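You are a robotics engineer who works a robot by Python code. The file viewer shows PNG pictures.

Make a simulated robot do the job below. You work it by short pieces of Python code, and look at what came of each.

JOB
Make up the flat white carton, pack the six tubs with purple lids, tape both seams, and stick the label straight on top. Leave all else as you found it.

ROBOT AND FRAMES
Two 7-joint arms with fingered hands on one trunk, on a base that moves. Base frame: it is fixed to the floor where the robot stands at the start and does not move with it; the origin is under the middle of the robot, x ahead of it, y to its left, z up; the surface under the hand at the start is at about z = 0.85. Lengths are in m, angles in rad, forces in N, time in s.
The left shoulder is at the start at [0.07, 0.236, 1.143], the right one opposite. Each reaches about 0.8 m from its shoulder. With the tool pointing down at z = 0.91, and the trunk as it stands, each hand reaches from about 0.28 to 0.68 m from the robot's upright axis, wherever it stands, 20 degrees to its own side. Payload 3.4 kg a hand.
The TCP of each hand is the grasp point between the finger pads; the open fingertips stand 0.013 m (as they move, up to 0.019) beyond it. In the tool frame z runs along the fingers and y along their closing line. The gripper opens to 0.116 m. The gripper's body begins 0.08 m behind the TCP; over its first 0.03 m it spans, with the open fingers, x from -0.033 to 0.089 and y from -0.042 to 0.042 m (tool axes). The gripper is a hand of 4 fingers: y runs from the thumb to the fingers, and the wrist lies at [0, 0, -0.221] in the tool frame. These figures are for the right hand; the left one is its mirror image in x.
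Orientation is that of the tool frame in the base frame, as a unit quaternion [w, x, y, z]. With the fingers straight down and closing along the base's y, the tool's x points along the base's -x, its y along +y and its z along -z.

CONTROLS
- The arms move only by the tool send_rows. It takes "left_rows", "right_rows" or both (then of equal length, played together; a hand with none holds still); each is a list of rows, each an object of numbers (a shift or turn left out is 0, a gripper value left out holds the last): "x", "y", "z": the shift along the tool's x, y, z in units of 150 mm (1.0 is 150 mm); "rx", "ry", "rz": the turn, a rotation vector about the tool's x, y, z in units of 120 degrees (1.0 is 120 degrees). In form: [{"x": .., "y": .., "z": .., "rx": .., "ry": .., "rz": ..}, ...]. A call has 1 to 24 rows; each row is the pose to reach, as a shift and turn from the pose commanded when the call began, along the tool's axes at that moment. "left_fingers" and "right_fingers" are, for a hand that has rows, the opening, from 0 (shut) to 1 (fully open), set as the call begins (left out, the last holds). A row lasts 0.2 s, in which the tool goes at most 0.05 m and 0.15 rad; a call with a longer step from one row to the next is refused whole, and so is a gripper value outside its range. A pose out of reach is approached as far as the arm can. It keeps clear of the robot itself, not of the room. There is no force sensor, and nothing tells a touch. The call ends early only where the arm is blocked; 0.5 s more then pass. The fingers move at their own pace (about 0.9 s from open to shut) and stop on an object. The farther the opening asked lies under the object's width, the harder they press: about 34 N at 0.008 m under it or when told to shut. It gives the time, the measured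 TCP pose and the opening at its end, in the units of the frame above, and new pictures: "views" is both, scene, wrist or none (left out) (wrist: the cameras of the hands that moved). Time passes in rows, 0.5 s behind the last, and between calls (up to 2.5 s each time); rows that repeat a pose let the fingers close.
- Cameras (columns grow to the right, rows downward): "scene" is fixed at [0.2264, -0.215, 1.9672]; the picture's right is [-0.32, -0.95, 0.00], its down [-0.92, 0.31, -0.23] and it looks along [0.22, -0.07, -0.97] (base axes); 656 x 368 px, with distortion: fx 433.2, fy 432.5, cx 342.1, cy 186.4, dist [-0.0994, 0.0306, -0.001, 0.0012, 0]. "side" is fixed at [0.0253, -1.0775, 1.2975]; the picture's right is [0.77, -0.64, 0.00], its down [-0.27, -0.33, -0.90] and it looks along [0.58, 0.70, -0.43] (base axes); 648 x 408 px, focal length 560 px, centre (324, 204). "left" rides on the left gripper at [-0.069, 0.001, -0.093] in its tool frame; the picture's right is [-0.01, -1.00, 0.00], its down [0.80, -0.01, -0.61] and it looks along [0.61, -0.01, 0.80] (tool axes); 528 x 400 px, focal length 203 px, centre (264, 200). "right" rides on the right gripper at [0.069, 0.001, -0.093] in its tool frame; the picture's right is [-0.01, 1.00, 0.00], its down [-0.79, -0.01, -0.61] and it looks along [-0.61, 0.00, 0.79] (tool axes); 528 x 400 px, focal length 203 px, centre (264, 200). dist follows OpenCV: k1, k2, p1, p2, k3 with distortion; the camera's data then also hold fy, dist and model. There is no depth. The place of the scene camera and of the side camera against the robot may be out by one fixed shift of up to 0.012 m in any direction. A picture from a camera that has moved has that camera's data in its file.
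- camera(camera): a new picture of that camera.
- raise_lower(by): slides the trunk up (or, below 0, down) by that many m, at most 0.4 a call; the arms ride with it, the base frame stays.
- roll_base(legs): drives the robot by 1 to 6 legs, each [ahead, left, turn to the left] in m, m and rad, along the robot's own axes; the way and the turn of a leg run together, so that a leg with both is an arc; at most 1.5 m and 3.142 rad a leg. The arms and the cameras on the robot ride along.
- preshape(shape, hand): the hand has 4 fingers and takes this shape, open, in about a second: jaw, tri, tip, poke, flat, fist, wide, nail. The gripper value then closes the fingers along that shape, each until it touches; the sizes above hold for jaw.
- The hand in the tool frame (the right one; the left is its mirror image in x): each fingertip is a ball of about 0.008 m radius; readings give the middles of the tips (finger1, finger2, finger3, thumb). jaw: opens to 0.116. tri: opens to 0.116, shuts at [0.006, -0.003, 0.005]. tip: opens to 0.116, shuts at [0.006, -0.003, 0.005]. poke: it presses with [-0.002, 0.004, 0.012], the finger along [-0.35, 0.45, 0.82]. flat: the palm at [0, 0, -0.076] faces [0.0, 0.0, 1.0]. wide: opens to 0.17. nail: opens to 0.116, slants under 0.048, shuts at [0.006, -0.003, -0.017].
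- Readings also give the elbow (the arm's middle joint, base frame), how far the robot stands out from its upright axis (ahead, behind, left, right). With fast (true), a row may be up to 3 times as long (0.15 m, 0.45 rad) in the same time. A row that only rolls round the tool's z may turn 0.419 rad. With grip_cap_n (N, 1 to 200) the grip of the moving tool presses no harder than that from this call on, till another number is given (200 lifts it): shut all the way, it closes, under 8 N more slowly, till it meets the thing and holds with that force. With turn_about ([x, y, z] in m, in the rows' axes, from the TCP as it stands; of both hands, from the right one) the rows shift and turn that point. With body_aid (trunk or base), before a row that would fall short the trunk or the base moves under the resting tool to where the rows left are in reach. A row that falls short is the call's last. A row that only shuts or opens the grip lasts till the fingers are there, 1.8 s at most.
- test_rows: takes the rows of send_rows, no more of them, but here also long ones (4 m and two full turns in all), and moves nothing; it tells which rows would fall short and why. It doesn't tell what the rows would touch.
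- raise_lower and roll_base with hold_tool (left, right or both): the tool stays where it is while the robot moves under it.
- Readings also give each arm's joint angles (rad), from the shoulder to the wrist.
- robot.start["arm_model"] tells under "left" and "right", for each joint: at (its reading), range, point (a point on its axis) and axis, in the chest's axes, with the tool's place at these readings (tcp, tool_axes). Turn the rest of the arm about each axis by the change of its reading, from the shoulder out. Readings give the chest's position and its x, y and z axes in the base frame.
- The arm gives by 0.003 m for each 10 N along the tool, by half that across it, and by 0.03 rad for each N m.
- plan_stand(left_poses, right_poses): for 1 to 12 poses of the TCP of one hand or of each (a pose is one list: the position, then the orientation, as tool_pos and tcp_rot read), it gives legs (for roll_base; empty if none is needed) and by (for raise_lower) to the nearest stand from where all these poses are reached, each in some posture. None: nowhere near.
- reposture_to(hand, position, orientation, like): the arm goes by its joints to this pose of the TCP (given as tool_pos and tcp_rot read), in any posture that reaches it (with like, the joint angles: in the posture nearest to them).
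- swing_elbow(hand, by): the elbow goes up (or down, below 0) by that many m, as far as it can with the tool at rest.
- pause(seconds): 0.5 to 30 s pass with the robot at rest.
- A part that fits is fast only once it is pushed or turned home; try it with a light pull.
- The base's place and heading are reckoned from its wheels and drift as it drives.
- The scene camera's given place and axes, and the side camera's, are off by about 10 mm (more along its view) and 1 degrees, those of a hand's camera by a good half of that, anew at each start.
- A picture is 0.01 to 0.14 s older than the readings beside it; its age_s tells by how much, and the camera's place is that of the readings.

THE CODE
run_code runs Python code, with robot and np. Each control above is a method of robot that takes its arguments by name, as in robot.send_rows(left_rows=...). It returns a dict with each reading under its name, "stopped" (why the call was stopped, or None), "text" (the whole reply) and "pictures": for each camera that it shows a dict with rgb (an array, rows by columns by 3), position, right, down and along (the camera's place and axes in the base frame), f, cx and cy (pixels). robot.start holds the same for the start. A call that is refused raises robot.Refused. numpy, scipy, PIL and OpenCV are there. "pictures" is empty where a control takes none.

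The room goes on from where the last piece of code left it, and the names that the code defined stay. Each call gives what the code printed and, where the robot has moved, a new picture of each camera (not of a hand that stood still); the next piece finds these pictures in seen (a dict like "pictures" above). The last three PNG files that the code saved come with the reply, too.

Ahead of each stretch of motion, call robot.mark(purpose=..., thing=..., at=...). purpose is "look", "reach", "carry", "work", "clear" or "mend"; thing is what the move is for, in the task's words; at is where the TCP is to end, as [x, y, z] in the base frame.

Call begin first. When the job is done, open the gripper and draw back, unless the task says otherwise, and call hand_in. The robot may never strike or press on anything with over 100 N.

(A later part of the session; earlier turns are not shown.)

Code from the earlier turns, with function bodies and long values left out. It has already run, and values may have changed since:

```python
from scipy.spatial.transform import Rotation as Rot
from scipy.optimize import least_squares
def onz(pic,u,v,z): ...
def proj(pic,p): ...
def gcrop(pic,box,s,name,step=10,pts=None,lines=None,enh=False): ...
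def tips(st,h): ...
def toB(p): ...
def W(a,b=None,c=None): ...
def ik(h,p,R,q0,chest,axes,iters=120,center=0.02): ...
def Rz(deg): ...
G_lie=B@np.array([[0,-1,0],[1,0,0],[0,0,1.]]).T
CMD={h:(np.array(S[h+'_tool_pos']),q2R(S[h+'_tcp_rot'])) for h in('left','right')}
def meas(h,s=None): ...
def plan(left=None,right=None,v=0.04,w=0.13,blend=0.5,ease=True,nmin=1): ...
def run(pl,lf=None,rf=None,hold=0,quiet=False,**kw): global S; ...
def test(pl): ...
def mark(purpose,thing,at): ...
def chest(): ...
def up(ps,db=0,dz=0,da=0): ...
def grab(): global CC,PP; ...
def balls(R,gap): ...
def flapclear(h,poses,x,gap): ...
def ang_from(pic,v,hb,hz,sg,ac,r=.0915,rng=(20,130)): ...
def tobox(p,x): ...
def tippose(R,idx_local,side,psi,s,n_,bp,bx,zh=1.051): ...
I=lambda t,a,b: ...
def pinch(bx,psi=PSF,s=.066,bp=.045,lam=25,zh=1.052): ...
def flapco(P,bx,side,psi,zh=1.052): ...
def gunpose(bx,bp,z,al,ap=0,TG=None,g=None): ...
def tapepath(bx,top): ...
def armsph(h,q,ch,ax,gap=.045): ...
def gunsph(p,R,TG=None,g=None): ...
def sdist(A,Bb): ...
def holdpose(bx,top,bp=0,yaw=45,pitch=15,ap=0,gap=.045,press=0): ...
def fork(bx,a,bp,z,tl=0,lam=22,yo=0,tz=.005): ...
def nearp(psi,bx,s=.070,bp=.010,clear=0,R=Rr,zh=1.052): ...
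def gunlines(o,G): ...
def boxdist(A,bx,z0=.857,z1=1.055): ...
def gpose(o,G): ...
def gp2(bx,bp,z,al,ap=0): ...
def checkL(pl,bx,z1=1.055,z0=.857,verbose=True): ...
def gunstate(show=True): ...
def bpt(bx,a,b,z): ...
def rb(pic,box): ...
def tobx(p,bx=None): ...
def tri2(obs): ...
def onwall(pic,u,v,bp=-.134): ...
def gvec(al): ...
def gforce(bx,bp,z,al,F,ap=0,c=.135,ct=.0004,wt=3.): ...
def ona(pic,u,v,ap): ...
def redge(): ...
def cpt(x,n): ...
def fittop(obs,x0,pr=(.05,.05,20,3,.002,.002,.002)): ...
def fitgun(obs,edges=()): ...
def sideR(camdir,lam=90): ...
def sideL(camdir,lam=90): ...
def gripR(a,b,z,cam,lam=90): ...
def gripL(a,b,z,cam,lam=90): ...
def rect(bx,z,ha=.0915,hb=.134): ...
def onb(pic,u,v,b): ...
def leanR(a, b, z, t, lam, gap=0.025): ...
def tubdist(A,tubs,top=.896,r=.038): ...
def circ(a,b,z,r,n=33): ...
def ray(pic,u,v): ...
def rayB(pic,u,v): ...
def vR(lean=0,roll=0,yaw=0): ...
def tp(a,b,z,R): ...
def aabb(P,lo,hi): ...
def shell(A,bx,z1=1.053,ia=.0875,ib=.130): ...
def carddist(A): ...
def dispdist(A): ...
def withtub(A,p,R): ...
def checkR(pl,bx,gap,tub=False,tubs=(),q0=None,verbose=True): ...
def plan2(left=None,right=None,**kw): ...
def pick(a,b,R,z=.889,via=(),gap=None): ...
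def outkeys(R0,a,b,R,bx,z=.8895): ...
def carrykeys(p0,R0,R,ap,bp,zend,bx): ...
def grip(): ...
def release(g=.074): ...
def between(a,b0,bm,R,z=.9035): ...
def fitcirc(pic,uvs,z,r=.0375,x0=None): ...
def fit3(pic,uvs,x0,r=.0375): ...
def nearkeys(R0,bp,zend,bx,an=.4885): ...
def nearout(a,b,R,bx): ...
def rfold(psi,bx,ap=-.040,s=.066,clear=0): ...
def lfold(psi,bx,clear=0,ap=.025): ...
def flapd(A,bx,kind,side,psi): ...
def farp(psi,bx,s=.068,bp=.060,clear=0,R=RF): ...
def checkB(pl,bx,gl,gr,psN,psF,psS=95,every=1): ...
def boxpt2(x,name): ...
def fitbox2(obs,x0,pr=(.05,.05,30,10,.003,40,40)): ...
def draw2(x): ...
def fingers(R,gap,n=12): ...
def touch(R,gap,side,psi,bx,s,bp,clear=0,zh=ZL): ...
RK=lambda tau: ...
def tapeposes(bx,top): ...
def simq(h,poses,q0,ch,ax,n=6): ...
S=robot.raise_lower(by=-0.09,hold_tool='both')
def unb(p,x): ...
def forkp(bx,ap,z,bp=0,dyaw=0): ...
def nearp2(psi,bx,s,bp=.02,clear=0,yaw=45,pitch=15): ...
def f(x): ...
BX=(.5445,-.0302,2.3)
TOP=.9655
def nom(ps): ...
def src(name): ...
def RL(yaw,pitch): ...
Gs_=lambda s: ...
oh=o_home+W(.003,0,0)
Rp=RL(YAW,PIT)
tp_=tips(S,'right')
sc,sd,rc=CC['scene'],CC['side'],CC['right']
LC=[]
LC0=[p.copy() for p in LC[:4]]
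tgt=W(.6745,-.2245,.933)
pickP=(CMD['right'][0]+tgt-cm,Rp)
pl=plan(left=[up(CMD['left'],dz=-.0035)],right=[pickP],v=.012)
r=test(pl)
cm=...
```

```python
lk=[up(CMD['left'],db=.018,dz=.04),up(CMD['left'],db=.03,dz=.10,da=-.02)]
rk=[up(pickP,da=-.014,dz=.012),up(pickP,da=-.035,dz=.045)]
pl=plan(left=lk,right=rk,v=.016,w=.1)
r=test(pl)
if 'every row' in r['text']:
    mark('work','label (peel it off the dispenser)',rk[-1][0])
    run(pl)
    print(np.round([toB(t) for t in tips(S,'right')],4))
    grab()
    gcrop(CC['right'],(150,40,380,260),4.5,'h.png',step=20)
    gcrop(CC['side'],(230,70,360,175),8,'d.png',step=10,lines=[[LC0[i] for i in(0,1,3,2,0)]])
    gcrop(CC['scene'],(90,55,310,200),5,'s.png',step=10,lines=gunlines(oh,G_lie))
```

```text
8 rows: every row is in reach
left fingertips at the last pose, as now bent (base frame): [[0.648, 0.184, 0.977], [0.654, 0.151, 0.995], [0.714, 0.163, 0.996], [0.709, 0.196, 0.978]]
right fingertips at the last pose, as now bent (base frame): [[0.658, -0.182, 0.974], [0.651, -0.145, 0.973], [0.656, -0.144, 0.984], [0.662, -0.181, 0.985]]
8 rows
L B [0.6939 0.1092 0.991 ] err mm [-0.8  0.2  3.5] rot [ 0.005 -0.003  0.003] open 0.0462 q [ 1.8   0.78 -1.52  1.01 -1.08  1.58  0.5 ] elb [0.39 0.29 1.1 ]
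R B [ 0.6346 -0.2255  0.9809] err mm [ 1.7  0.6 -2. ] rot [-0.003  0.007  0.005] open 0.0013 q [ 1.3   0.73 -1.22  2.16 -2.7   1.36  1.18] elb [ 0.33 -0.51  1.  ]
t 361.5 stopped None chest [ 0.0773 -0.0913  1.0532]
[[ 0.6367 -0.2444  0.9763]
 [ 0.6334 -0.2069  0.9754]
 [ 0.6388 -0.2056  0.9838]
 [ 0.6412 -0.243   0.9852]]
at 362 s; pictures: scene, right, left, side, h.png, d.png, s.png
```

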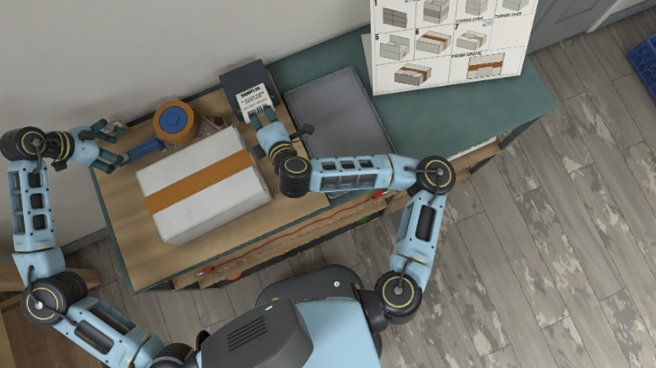

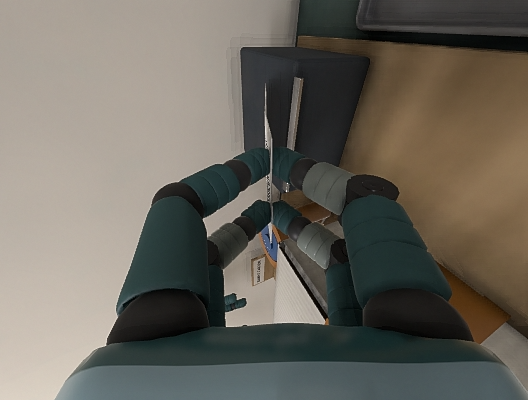

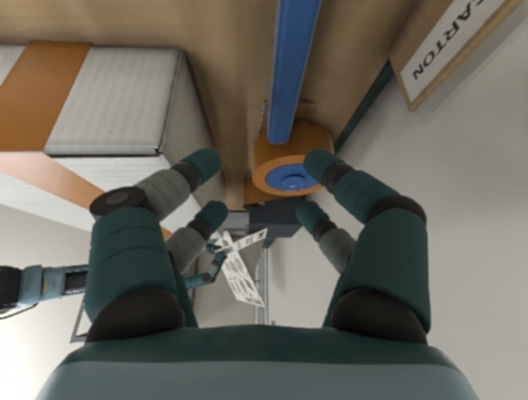

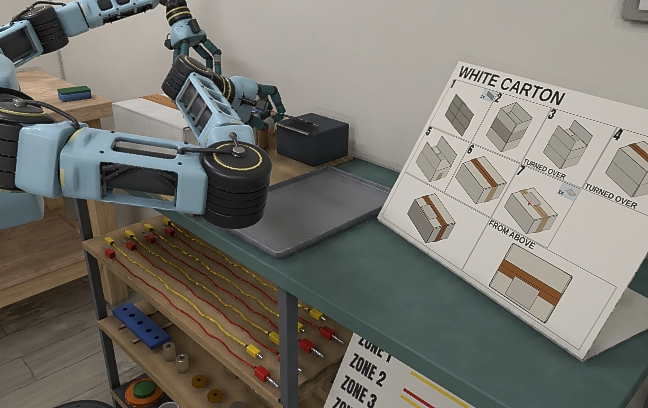

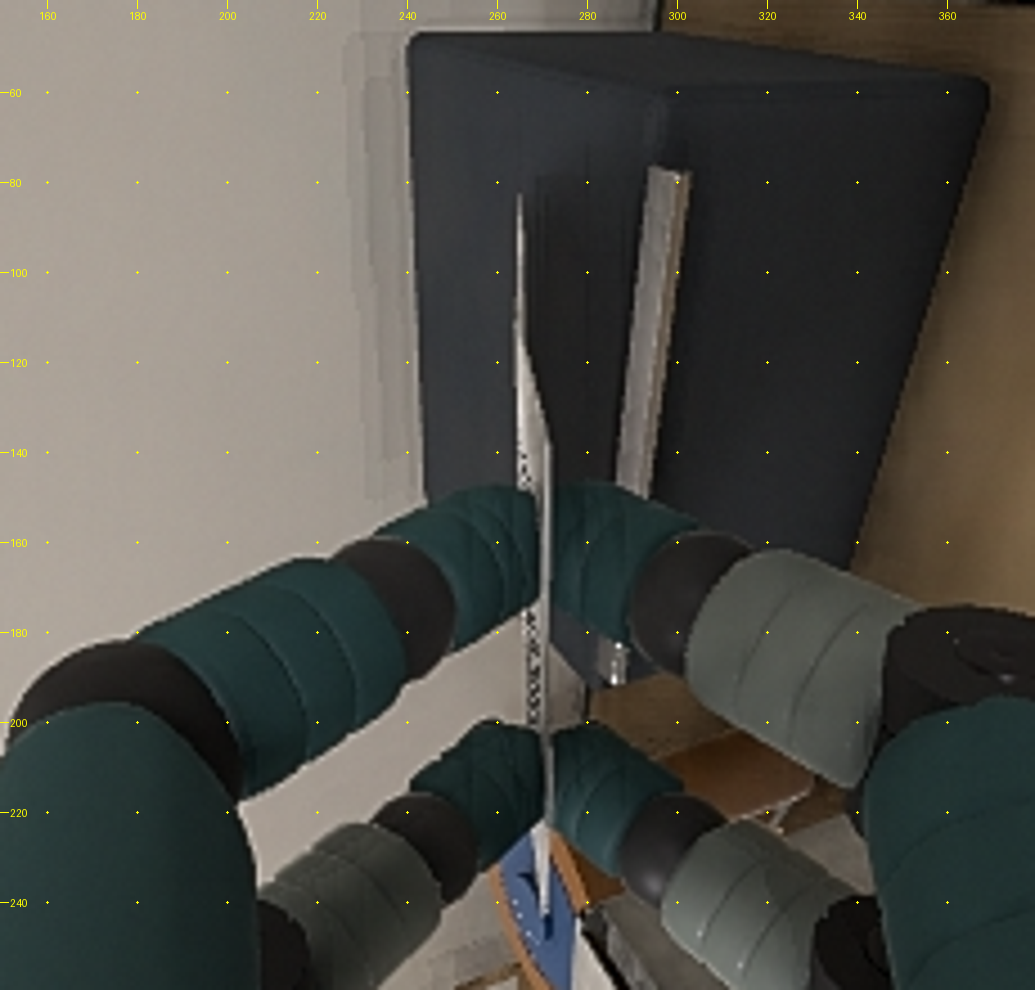

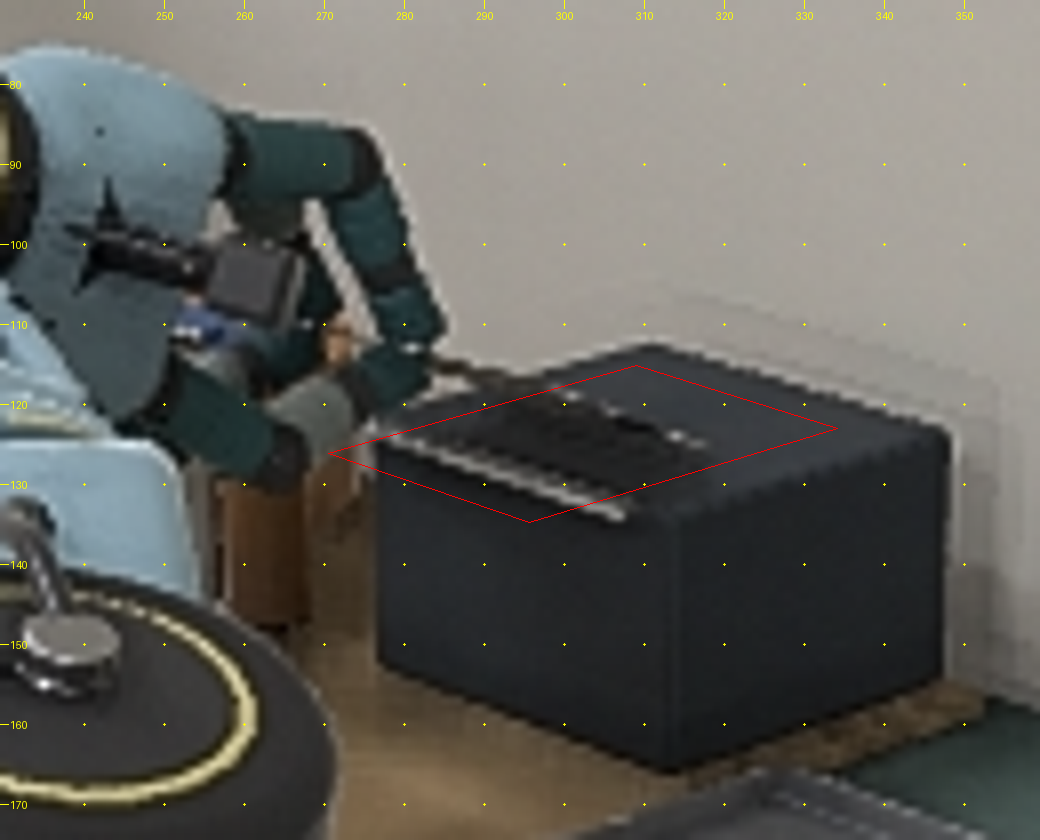

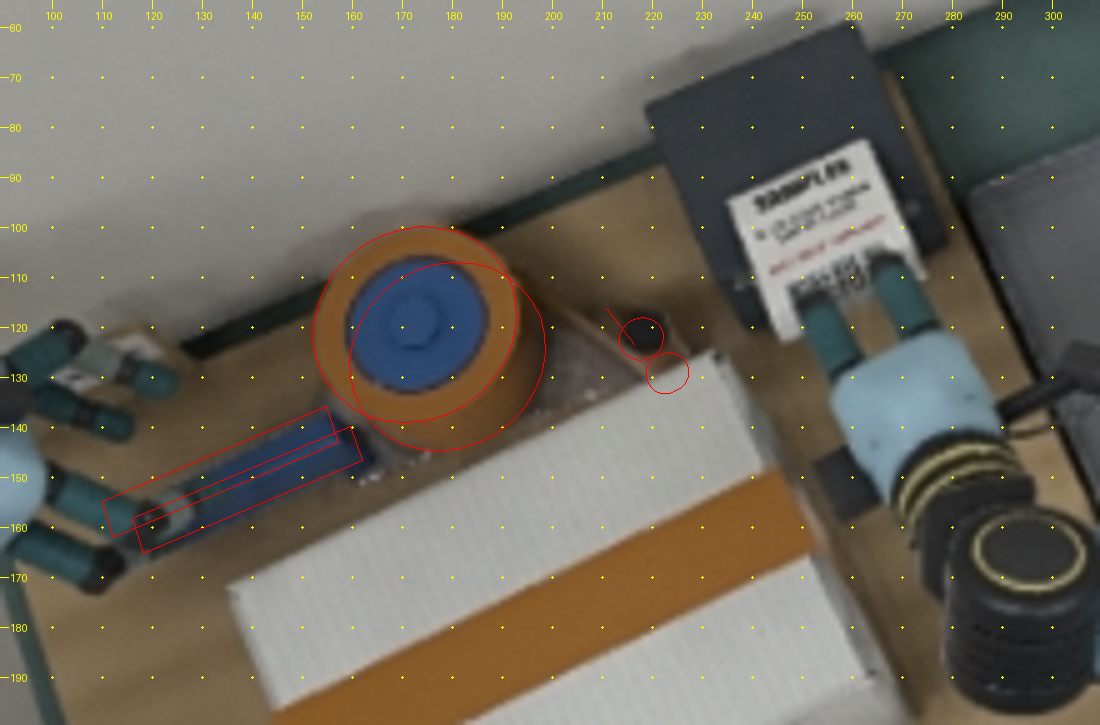

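```python
sc,sd,rc,lc=CC['scene'],CC['side'],CC['right'],CC['left']
pm,Rm=meas('right')
LT=[]
for nm,ob in[('NR',[(sc,274.5,110),(rc,271.5,138)]),('NL',[(sc,246,122.5),(rc,270,243)]),('FR',[(sc,262.8,82.3),(rc,265,82),(sd,317.5,125)]),('FL',[(sc,235,94.3),(sd,298.5,118.3)])]:
    p,res=tri2(ob); LT.append(Rm.T@(p-pm)); print(nm,np.round(toB(p),4),'tool',np.round(LT[-1],4),res)
print(src('fittop')[1])
gcrop(sc,(230,72,285,130),17,'s.png',step=5)
gcrop(sc,(125,115,280,255),7,'h.png',step=10,lines=[rect(BX,TOP)])
gcrop(lc,(0,20,320,320),3.4,'d.png',step=20,lines=[rect(BX,TOP)])
```

```text
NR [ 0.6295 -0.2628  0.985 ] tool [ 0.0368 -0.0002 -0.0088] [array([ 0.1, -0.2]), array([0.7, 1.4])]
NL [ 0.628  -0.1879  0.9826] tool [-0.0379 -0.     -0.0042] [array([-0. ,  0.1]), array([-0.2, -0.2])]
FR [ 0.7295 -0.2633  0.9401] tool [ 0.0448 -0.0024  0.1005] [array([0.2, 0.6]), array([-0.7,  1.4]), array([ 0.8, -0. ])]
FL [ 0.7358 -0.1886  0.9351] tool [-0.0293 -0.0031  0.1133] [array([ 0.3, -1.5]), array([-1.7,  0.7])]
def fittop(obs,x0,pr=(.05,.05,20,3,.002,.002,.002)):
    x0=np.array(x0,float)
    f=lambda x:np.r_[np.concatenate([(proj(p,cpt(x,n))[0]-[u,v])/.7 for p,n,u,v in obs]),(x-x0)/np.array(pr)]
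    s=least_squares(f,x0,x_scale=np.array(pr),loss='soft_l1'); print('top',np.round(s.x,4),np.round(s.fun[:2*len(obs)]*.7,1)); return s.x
at 362 s; pictures: s.png, h.png, d.png
```

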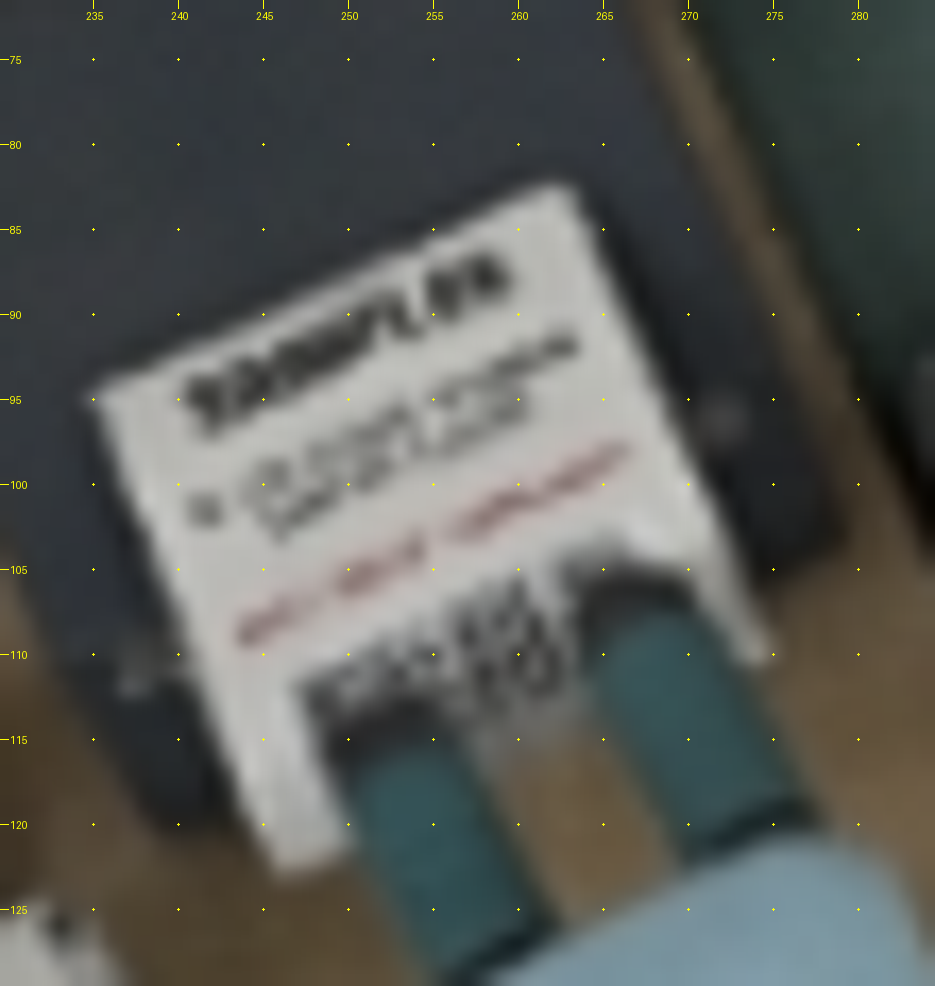

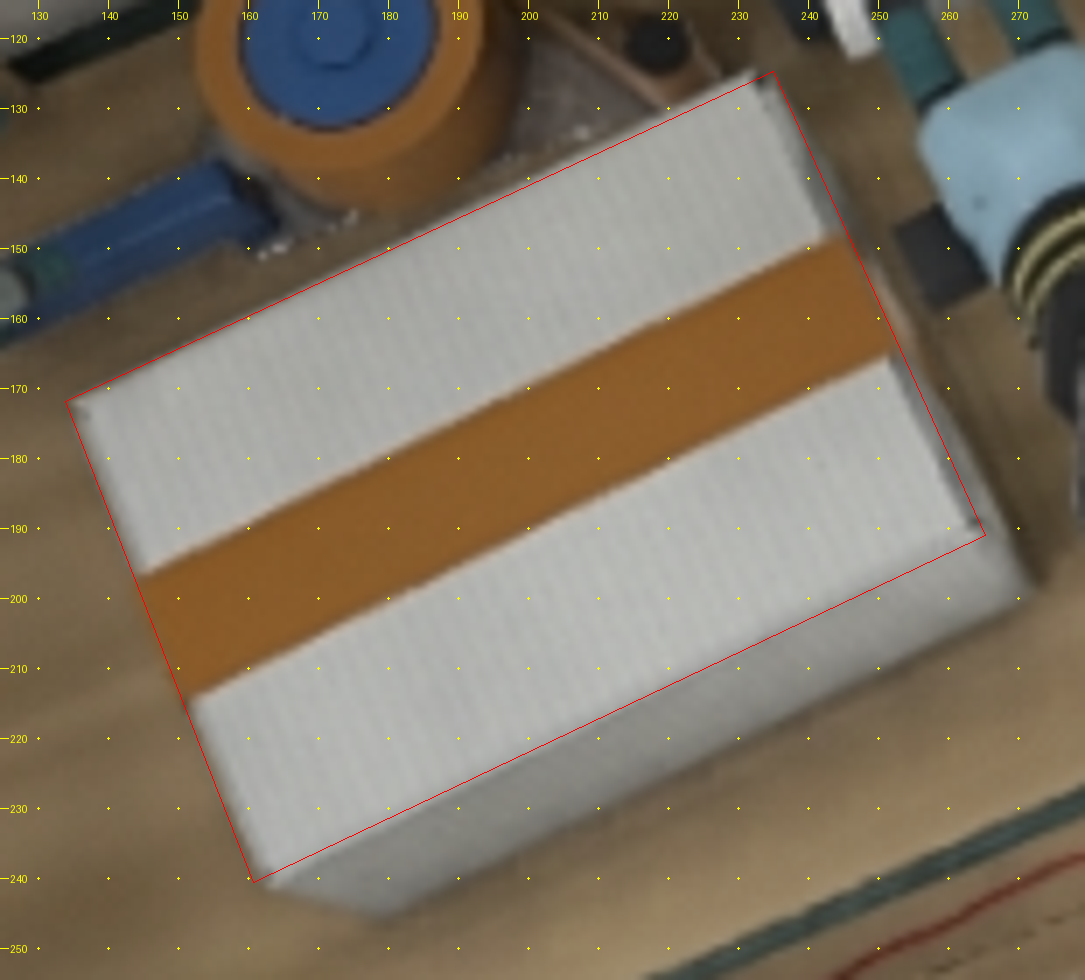

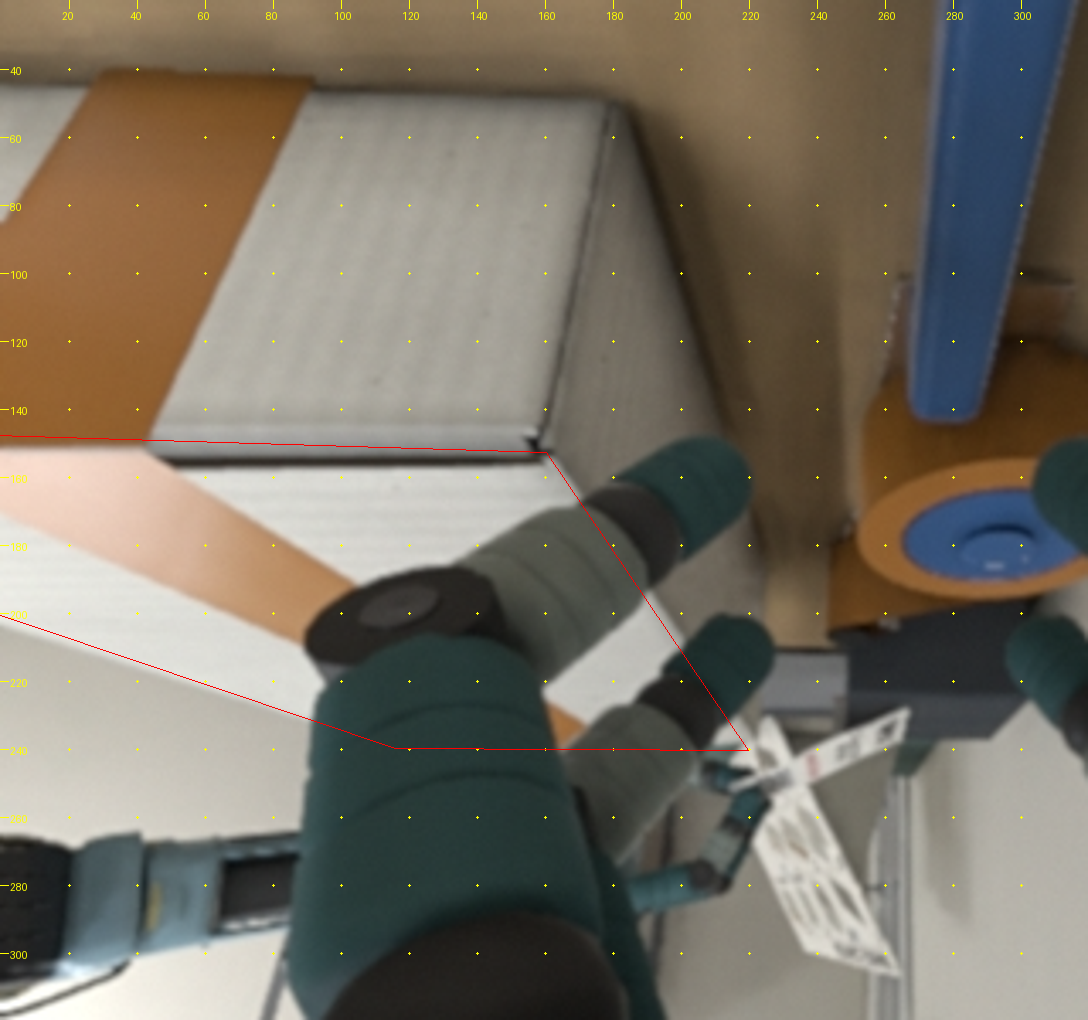

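```python
LW,LL=.077,.1155
def labpts(x,bend=0):
    "label corners NR,NL,FR,FL in the tool frame; x: x0,y0,z0,yaw,pitch"
    Q=Rot.from_rotvec([0,x[3],0]).as_matrix()@Rot.from_rotvec([x[4],0,0]).as_matrix()
    return np.array([x[:3]+Q@[sx*LW/2,0,l] for l in(0,LL) for sx in(1,-1)]),Q
def fitlab(obs,x0):
    pm,Rm=meas('right')
    def f(x):
        P,_=labpts(x); return np.r_[np.concatenate([proj(p,pm+Rm@P[i])[0]-[u,v] for p,i,u,v in obs]),(x-x0)/np.array([.004,.002,.004,.1,.05])]
    s=least_squares(f,x0,x_scale=[.002,.002,.002,.05,.05]); print('label',np.round(s.x,4),np.round(s.fun[:2*len(obs)],1)); return s.x
xl=fitlab([(sc,0,275,110.2),(sc,1,245.7,123.3),(sc,2,263,82),(sc,3,234.3,94.5),(rc,0,271.5,138),(rc,1,270,243),(rc,2,265,82),(sd,2,317.5,125),(lc,2,266.5,227.5),(lc,3,267,234)][:8],np.array([0,0,-.0065,.06,.02]))
AL_=-.0435
def labpose(pitch,free,xl=None):
    "tool pose that puts the middle of the label's free edge (label straight) at box point free"
    xl=globals()['xl'] if xl is None else xl
    P,Q=labpts(xl); Rl=RL(90+BX[2],pitch); R=Rl@Q.T
    return bpt(BX,*free)-R@P[2:].mean(0),R
hov=labpose(24,(AL_,LL/2,TOP+.009))
print('hover',tobx(hov[0]))
RP=Rz(BX[2])@sideL(0,28); print('L orient',toB(RP[:,2]),toB(RP[:,0]),'now',toB(CMD['left'][1][:,2]),toB(CMD['left'][1][:,0]))
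```

```text
label [-0.0008 -0.0003 -0.0066  0.0634  0.0121] [-0.  -0.6 -0.2 -0.5 -0.6 -0.1  0.5 -0.4  0.6 -0.1 -0.6  1.   0.   0.2  2.4  0.9]
hover [-0.0431 -0.0418  1.0185]
L orient [ 0.0188 -0.4691 -0.8829] [-0.0354  0.8822 -0.4695] now [ 0.0601 -0.4979 -0.8651] [ 0.0791 -0.8616  0.5014]
at 362 s; pictures: none, as the robot has not moved
```

```python
RP=Rz(BX[2])@sideL(180,28)
def lpress(bp,h,ap=None,gap=.036,R=None):
    "left pose whose two lower fingertips stand h above the top at b'=bp"
    R=RP if R is None else R; ob=balls(R,gap); lo=ob[np.argsort(ob[:,2])[:2]].mean(0)
    return bpt(BX,AL_ if ap is None else ap,bp,TOP+.008+h)-lo,R
def labsph(ps):
    P,Q=labpts(xl); o=[ps[0]+ps[1]@(P[0]*(1-s)*(1-t)+P[1]*s*(1-t)+P[2]*(1-s)*t+P[3]*s*t) for s in(0,.5,1) for t in(0,.33,.66,1)]
    return np.array(o),np.zeros(len(o))
rk=[(W(.612,-.215,1.03),RL(12,25)),(W(.55,-.15,1.048),RL(50,25)),up(hov,dz=.016,db=-.012,da=.004),hov]
lk=[(W(.665,.125,1.03),CMD['left'][1]),lpress(.115,.055,ap=.03),lpress(.088,.04,ap=-.035),lpress(.075,.035)]
pl=plan(left=lk,right=rk,v=.04,w=.12)
ch,ax=chest(); qR=np.array(S['right_joint angles']); qL=np.array(S['left_joint angles'])
for (pL,RL_),(p,R) in zip(pl['left'],pl['right']):
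    qR,e,el=ik('right',p,R,qR,ch,ax,iters=40,center=.003); A=armsph('right',qR,ch,ax,.0)
    qL,e2,el2=ik('left',pL,RL_,qL,ch,ax,iters=40,center=.003); A2=armsph('left',qL,ch,ax,.04)
    Ls=labsph((p,R))
    print(f'e{e:.3f} {e2:.3f}',np.round(qR,2),np.round(qL,2),'R-box',boxdist(A,BX,z1=TOP)[0],'L-box',boxdist(A2,BX,z1=TOP)[0],'lab-box',boxdist(Ls,BX,z1=TOP)[0],'lab-L',sdist(Ls,A2)[0],'L-R',sdist(A,A2)[0],'zmin',round(Ls[0][:,2].min(),3))
r=test(pl)
```

```text
e0.000 0.000 [ 1.34  0.75 -1.19  2.18 -2.61  1.34  1.14] [ 1.82  0.81 -1.51  1.04 -1.07  1.61  0.51] R-box 0.039 L-box 0.032 lab-box 0.033 lab-L 0.268 L-R 0.281 zmin 0.958
e0.000 0.000 [ 1.38  0.8  -1.14  2.22 -2.47  1.28  1.05] [ 1.87  0.87 -1.5   1.13 -1.06  1.65  0.57] R-box 0.049 L-box 0.046 lab-box 0.041 lab-L 0.257 L-R 0.275 zmin 0.983
e0.000 0.000 [ 1.38  0.84 -1.11  2.24 -2.38  1.18  0.96] [ 1.88  0.91 -1.49  1.24 -1.05  1.64  0.62] R-box 0.05 L-box 0.048 lab-box 0.04 lab-L 0.228 L-R 0.256 zmin 0.989
e0.000 0.000 [ 1.38  0.87 -1.09  2.25 -2.27  1.09  0.86] [ 1.89  0.95 -1.49  1.34 -1.04  1.63  0.68] R-box 0.05 L-box 0.048 lab-box 0.035 lab-L 0.198 L-R 0.235 zmin 0.992
e0.000 0.000 [ 1.38  0.9  -1.08  2.25 -2.15  1.    0.74] [ 1.9   0.98 -1.49  1.43 -1.04  1.63  0.73] R-box 0.05 L-box 0.05 lab-box 0.03 lab-L 0.169 L-R 0.214 zmin 0.995
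e0.000 0.000 [ 1.38  0.92 -1.07  2.23 -2.02  0.92  0.6 ] [ 1.92  1.   -1.48  1.51 -1.03  1.62  0.78] R-box 0.051 L-box 0.052 lab-box 0.033 lab-L 0.141 L-R 0.194 zmin 0.998
e0.000 0.000 [ 1.38  0.93 -1.06  2.21 -1.87  0.86  0.43] [ 1.93  1.02 -1.48  1.58 -1.02  1.61  0.83] R-box 0.051 L-box 0.053 lab-box 0.035 lab-L 0.116 L-R 0.175 zmin 1.0
e0.000 0.000 [ 1.37  0.92 -1.06  2.17 -1.7   0.82  0.24] [ 1.93  1.04 -1.47  1.64 -1.01  1.6   0.86] R-box 0.051 L-box 0.053 lab-box 0.035 lab-L 0.097 L-R 0.16 zmin 1.001
e0.000 0.000 [ 1.35  0.9  -1.05  2.12 -1.54  0.81  0.04] [ 1.93  1.06 -1.47  1.7  -1.    1.58  0.89] R-box 0.049 L-box 0.051 lab-box 0.034 lab-L 0.082 L-R 0.146 zmin 0.999
e0.000 0.000 [ 1.33  0.86 -1.03  2.05 -1.39  0.84 -0.15] [ 1.94  1.08 -1.47  1.75 -1.    1.57  0.92] R-box 0.047 L-box 0.049 lab-box 0.032 lab-L 0.068 L-R 0.134 zmin 0.998
e0.000 0.000 [ 1.31  0.81 -1.01  1.99 -1.26  0.89 -0.32] [ 1.94  1.1  -1.47  1.79 -1.    1.55  0.95] R-box 0.044 L-box 0.047 lab-box 0.03 lab-L 0.054 L-R 0.122 zmin 0.996
e0.000 0.000 [ 1.29  0.74 -0.99  1.91 -1.16  0.96 -0.47] [ 1.94  1.11 -1.46  1.84 -1.    1.54  0.98] R-box 0.042 L-box 0.045 lab-box 0.028 lab-L 0.044 L-R 0.11 zmin 0.994
e0.000 0.000 [ 1.28  0.67 -0.98  1.83 -1.08  1.05 -0.6 ] [ 1.94  1.13 -1.46  1.89 -0.99  1.53  1.01] R-box 0.04 L-box 0.042 lab-box 0.027 lab-L 0.038 L-R 0.098 zmin 0.992
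e0.000 0.000 [ 1.27  0.6  -0.98  1.75 -1.02  1.13 -0.71] [ 1.94  1.14 -1.46  1.94 -0.99  1.51  1.04] R-box 0.035 L-box 0.039 lab-box 0.022 lab-L 0.036 L-R 0.081 zmin 0.988
e0.000 0.000 [ 1.25  0.59 -1.    1.76 -1.04  1.1  -0.71] [ 1.94  1.13 -1.46  1.97 -1.    1.48  1.08] R-box 0.022 L-box 0.035 lab-box 0.009 lab-L 0.032 L-R 0.059 zmin 0.974
15 rows: every row is in reach
left fingertips at the last pose, as now bent (base frame): [[0.46, 0.088, 1.011], [0.465, 0.054, 1.028], [0.525, 0.062, 1.028], [0.522, 0.096, 1.011]]
right fingertips at the last pose, as now bent (base frame): [[0.527, -0.021, 1.011], [0.49, -0.029, 1.011], [0.489, -0.024, 1.02], [0.526, -0.017, 1.02]]
at 362 s; pictures: scene, side
```

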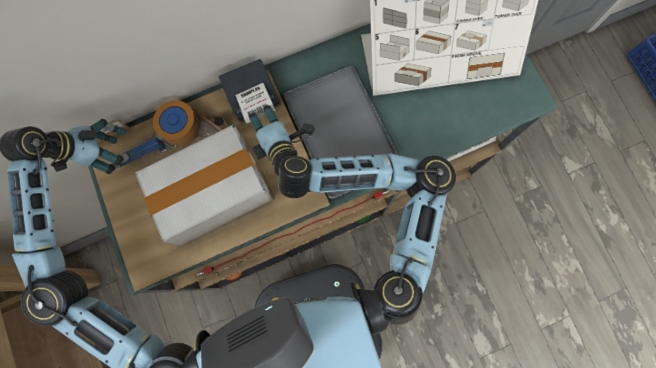

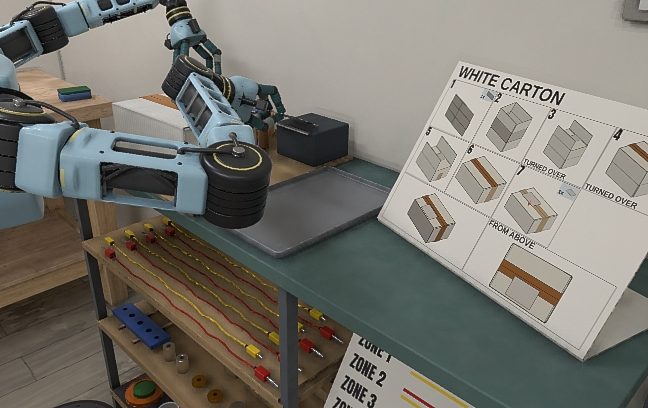

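```python
hov=labpose(24,(AL_,LL/2,TOP+.015))
rk=[(W(.612,-.215,1.033),RL(12,25)),(W(.55,-.15,1.05),RL(50,25)),up(hov,dz=.014,db=-.012,da=.004),hov]
lk=[(W(.665,.125,1.03),CMD['left'][1]),lpress(.118,.055,ap=.03),lpress(.092,.04,ap=-.035),lpress(.08,.035)]
pl=plan(left=lk,right=rk,v=.04,w=.12)
mark('carry','label',hov[0])
run(pl,lf=.036/.17)
grab(); sc,sd,rc,lc=CC['scene'],CC['side'],CC['right'],CC['left']
def lablines():
    pm,Rm=meas('right'); P,_=labpts(xl); return [[pm+Rm@P[i] for i in(0,1,3,2,0)]]
goal=[[bpt(BX,AL_+a*LW/2,b*LL/2,TOP) for a,b in((1,1),(1,-1),(-1,-1),(-1,1),(1,1))]]
gcrop(sc,(125,115,280,255),7,'s.png',step=10,lines=[rect(BX,TOP)]+lablines())
gcrop(lc,(120,120,420,330),3.6,'d.png',step=20,lines=[rect(BX,TOP)]+lablines()+goal)
gcrop(rc,(180,20,420,320),3.5,'h.png',step=20,lines=[rect(BX,TOP)]+lablines()+goal)
```

```text
15 rows
L B [0.4978 0.034  1.0231] err mm [-0.6  0.5  1.3] rot [ 0.006 -0.003 -0.001] open 0.0363 q [ 1.95  1.15 -1.45  1.99 -1.    1.49  1.08] elb [0.32 0.36 1.1 ]
R B [ 0.504  -0.0734  1.0231] err mm [ 0.9  0.3 -1.4] rot [0.    0.003 0.006] open 0.0012 q [ 1.23  0.57 -0.96  1.77 -1.06  1.13 -0.69] elb [ 0.34 -0.48  0.99]
t 365.1 stopped None chest [ 0.0768 -0.0913  1.0537]
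at 365 s; pictures: scene, right, left, side, s.png, d.png, h.png
```

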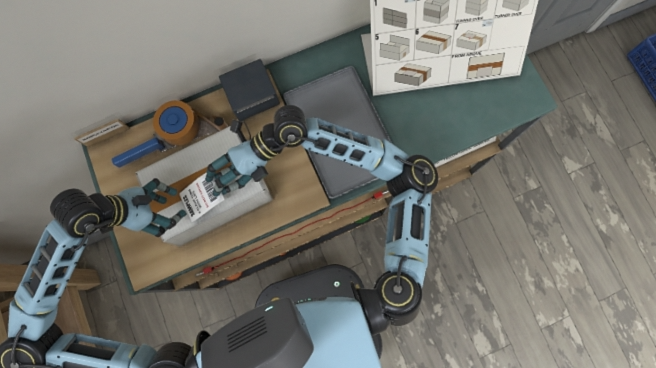

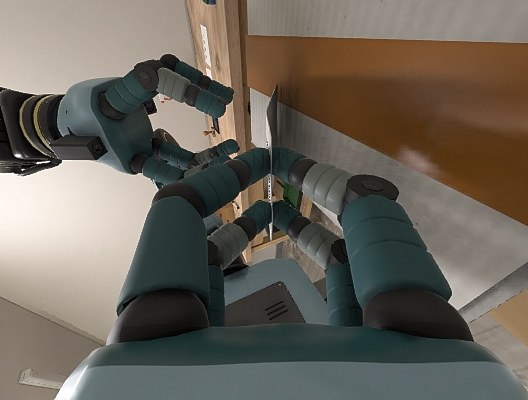

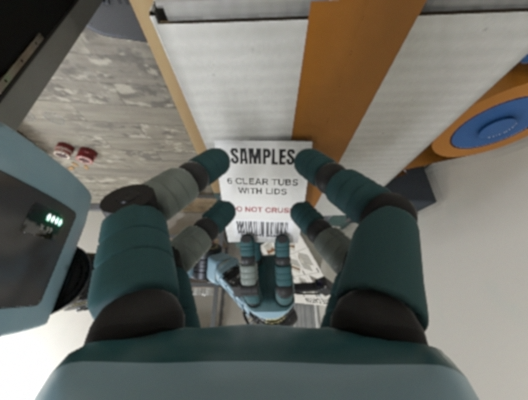

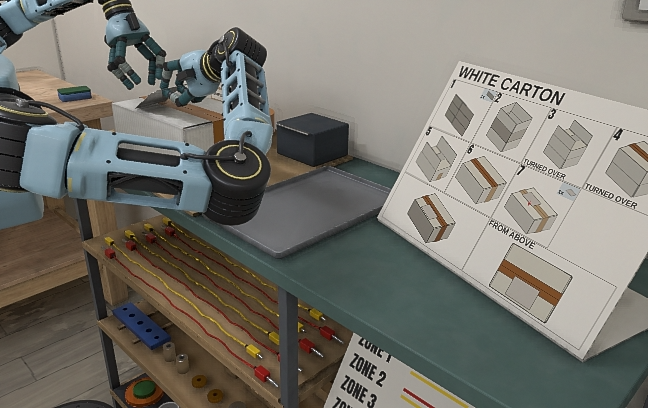

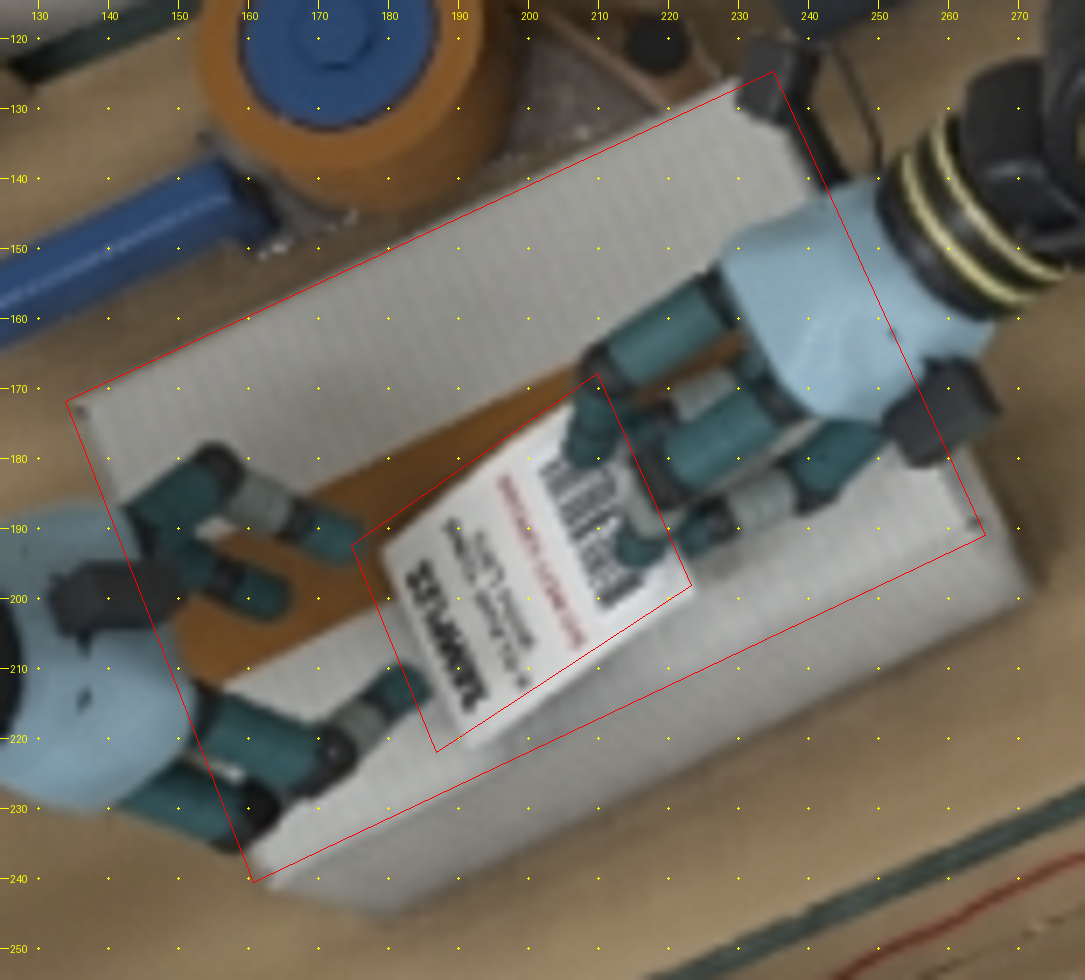

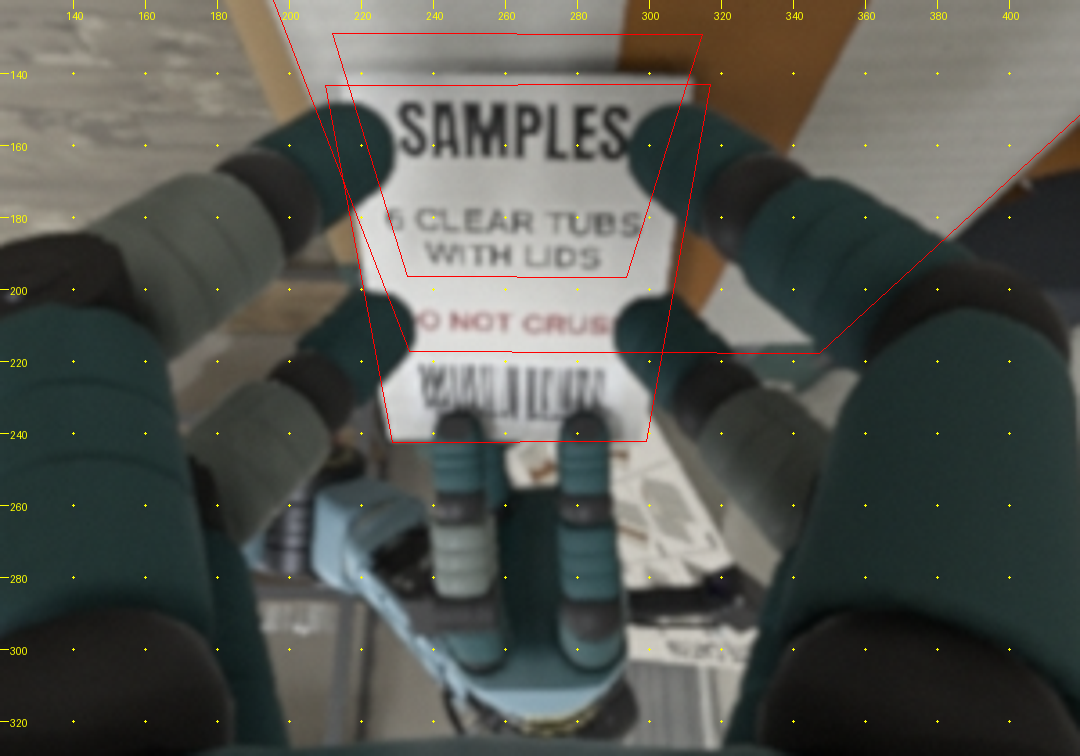

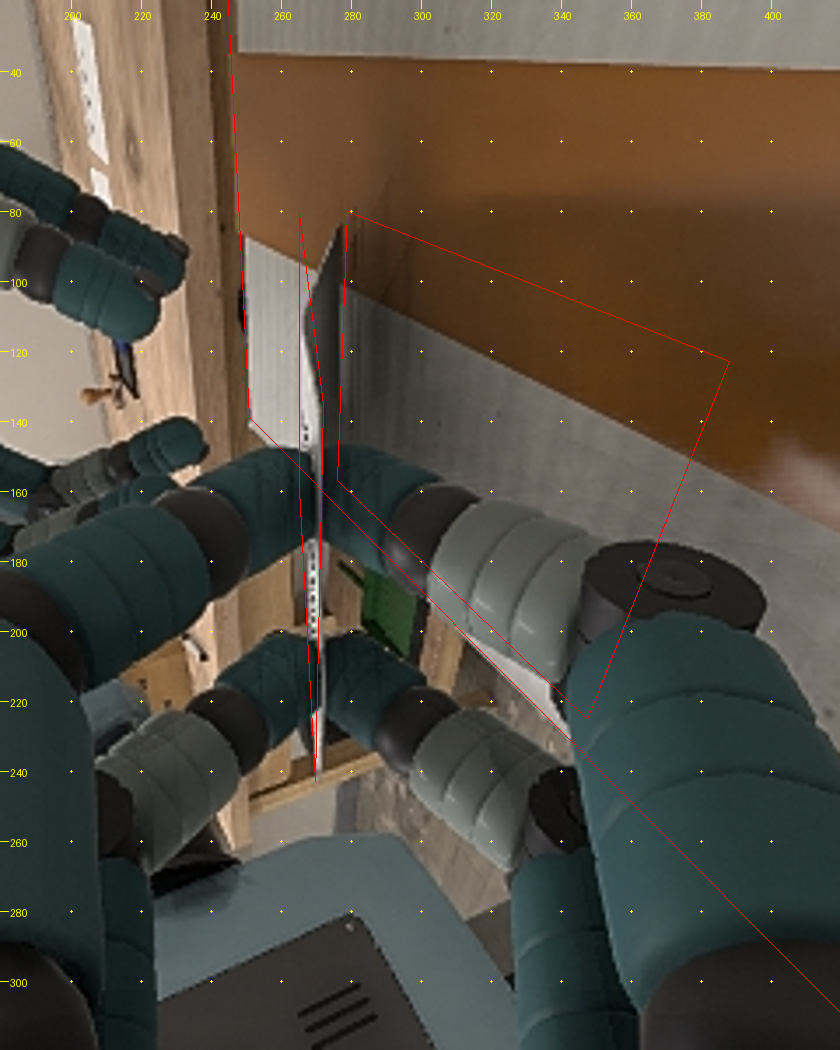

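```python
for nm,ob in[('FR',[(sc,179,192.7),(lc,311.5,140.3),(rc,277.5,83.5)]),('FL',[(sc,191.5,221.5),(lc,214.5,140.5)]),('NL',[(sc,223.5,200),(lc,228.5,242),(rc,270.5,242)])]:
    p,res=tri2(ob); print(nm,np.round(tobx(p),4),res)
pm,Rm=meas('right'); P,Q=labpts(xl); print('near corners',np.round([tobx(pm+Rm@P[i]) for i in(0,1)],4))
# carton edges seen by the left camera
for nm,u,v in[('tape near edge',291,130),('tape near edge',307,20),('near edge',202,135),('near edge',157,24),('flap end',157,24),('flap end',300,21),('flap end',500,13)]:
    print(nm,np.round(tobx(onz(lc,u,v,TOP)),4))
gcrop(sd,(110,70,220,135),9,'d.png',step=10,lines=[rect(BX,TOP)]+goal)
gcrop(lc,(140,0,528,200),2.8,'h.png',step=20,lines=[rect(BX,TOP)]+goal)
```

```text
FR [-0.0065  0.0513  0.9703] [array([-0. , -0.1]), array([-0.2, -0.2]), array([-0. ,  0.2])]
FL [-0.082   0.0499  0.9694] [array([-0. , -0.4]), array([-1. , -0.4])]
NL [-0.0827 -0.0467  1.0252] [array([-0.3, -0.9]), array([-1.5, -0.9]), array([-0.3,  0.6])]
near corners [[-0.0041 -0.0473  1.026 ]
 [-0.0811 -0.0478  1.0262]]
tape near edge [-0.0226  0.0568  0.9655]
tape near edge [-0.0237  0.1244  0.9655]
near edge [-0.0911  0.0511  0.9655]
near edge [-0.0922  0.1225  0.9655]
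flap end [-0.0922  0.1225  0.9655]
flap end [-0.0268  0.124   0.9655]
flap end [0.0605 0.1273 0.9655]
at 365 s; pictures: d.png, h.png
```

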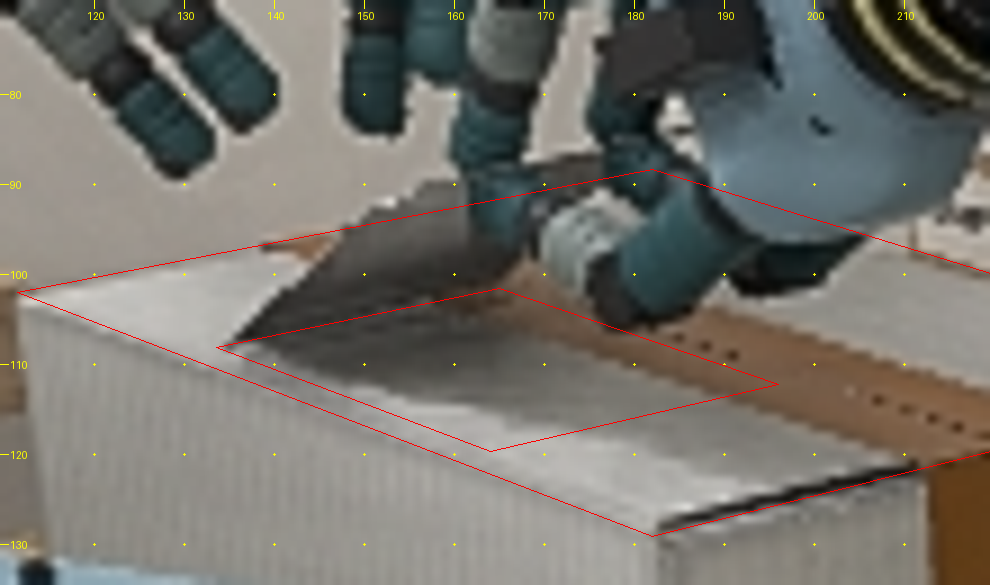

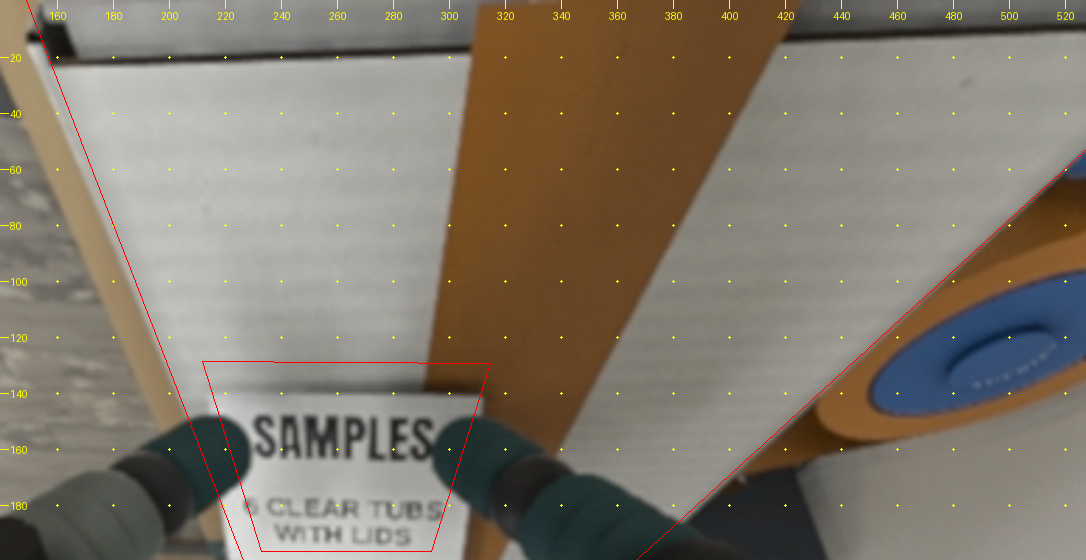

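```python
def pinchpose(bp,h,pitch,ap=None):
    P,Q=labpts(xl); R=RL(90+BX[2],pitch)@Q.T; pp=xl[:3]+Q@[0,0,.0116]
    return bpt(BX,(AL_ if ap is None else ap),bp,TOP+h+.0014)-R@pp,R
rk=[pinchpose(-.0297,.0535,24),pinchpose(-.032,.046,25.5),pinchpose(-.0365,.038,29),pinchpose(-.040,.029,33.5),pinchpose(-.042,.0235,38)]
lk=[lpress(.076,.035),lpress(.07,.034),lpress(.063,.03),lpress(.055,.023),lpress(.048,.013)]
pl=plan(left=lk,right=rk,v=.008,w=.05,blend=.4)
pl['left']+=[lpress(.0465,.005),lpress(.046,-.001),lpress(.046,-.0045)]; pl['right']+=[rk[-1]]*3
qR=np.array(S['right_joint angles']); qL=np.array(S['left_joint angles']); ch,ax=chest()
for (pL,RL_),(p,R) in zip(pl['left'],pl['right']):
    qR,e,el=ik('right',p,R,qR,ch,ax,iters=40,center=.003); A=armsph('right',qR,ch,ax,.0)
    qL,e2,el2=ik('left',pL,RL_,qL,ch,ax,iters=40,center=.003); A2=armsph('left',qL,ch,ax,.036)
    print(f'e{e:.3f} {e2:.3f}','R-box',boxdist(A,BX,z1=TOP),'L-box',boxdist(A2,BX,z1=TOP),'L-R',sdist(A,A2))
r=test(pl)
if 'every row' in r['text']:
    mark('carry','label (lay it on the top)',rk[-1][0])
    run(pl,hold=1)
    print(np.round([tobx(t) for t in tips(S,'left')],4))
    grab(); sc,sd,rc,lc=CC['scene'],CC['side'],CC['right'],CC['left']
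    gcrop(sc,(125,115,280,255),7,'s.png',step=10,lines=[rect(BX,TOP)]+goal)
    gcrop(sd,(110,70,220,135),9,'d.png',step=10,lines=goal)
    gcrop(rc,(180,20,420,280),4,'h.png',step=20,lines=goal)
```

```text
e0.000 0.000 R-box (0.026, 22) L-box (0.035, 29) L-R (0.057, 23, 23)
e0.000 0.000 R-box (0.022, 22) L-box (0.034, 29) L-R (0.05, 23, 23)
e0.000 0.000 R-box (0.018, 22) L-box (0.033, 29) L-R (0.048, 23, 23)
e0.000 0.000 R-box (0.014, 22) L-box (0.03, 29) L-R (0.046, 23, 23)
e0.000 0.000 R-box (0.012, 22) L-box (0.026, 29) L-R (0.044, 23, 23)
e0.000 0.000 R-box (0.01, 22) L-box (0.021, 29) L-R (0.041, 23, 23)
e0.000 0.000 R-box (0.009, 22) L-box (0.016, 29) L-R (0.037, 23, 23)
e0.000 0.000 R-box (0.009, 22) L-box (0.013, 29) L-R (0.036, 23, 23)
e0.000 0.000 R-box (0.009, 22) L-box (0.005, 29) L-R (0.034, 23, 23)
e0.000 0.000 R-box (0.009, 22) L-box (-0.001, 29) L-R (0.033, 23, 23)
e0.000 0.000 R-box (0.009, 22) L-box (-0.005, 29) L-R (0.034, 23, 23)
11 rows: every row is in reach
left fingertips at the last pose, as now bent (base frame): [[0.469, 0.059, 0.971], [0.474, 0.026, 0.988], [0.525, 0.034, 0.989], [0.52, 0.067, 0.972]]
right fingertips at the last pose, as now bent (base frame): [[0.528, -0.026, 0.985], [0.491, -0.034, 0.986], [0.49, -0.027, 0.993], [0.526, -0.02, 0.993]]
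12 rows
L B [0.498  0.0016 0.989 ] err mm [-1.7  2.   6.7] rot [ 0.01  -0.012  0.003] open 0.0343 q [ 1.88  1.09 -1.49  2.05 -1.09  1.38  1.14] elb [0.34 0.35 1.1 ]
R B [ 0.5033 -0.0792  0.9916] err mm [ 0.  -1.2 -1.6] rot [-0.004  0.004  0.006] open 0.0012 q [ 1.35  0.54 -1.07  1.73 -1.16  1.25 -0.6 ] elb [ 0.35 -0.47  1.01]
t 368.5 stopped None chest [ 0.0758 -0.0927  1.0533]
[[-0.0707  0.0481  0.9753]
 [-0.0713  0.0148  0.9936]
 [-0.0199  0.0143  0.9944]
 [-0.0206  0.0468  0.9768]]
at 369 s; pictures: scene, right, left, side, s.png, d.png, h.png
```

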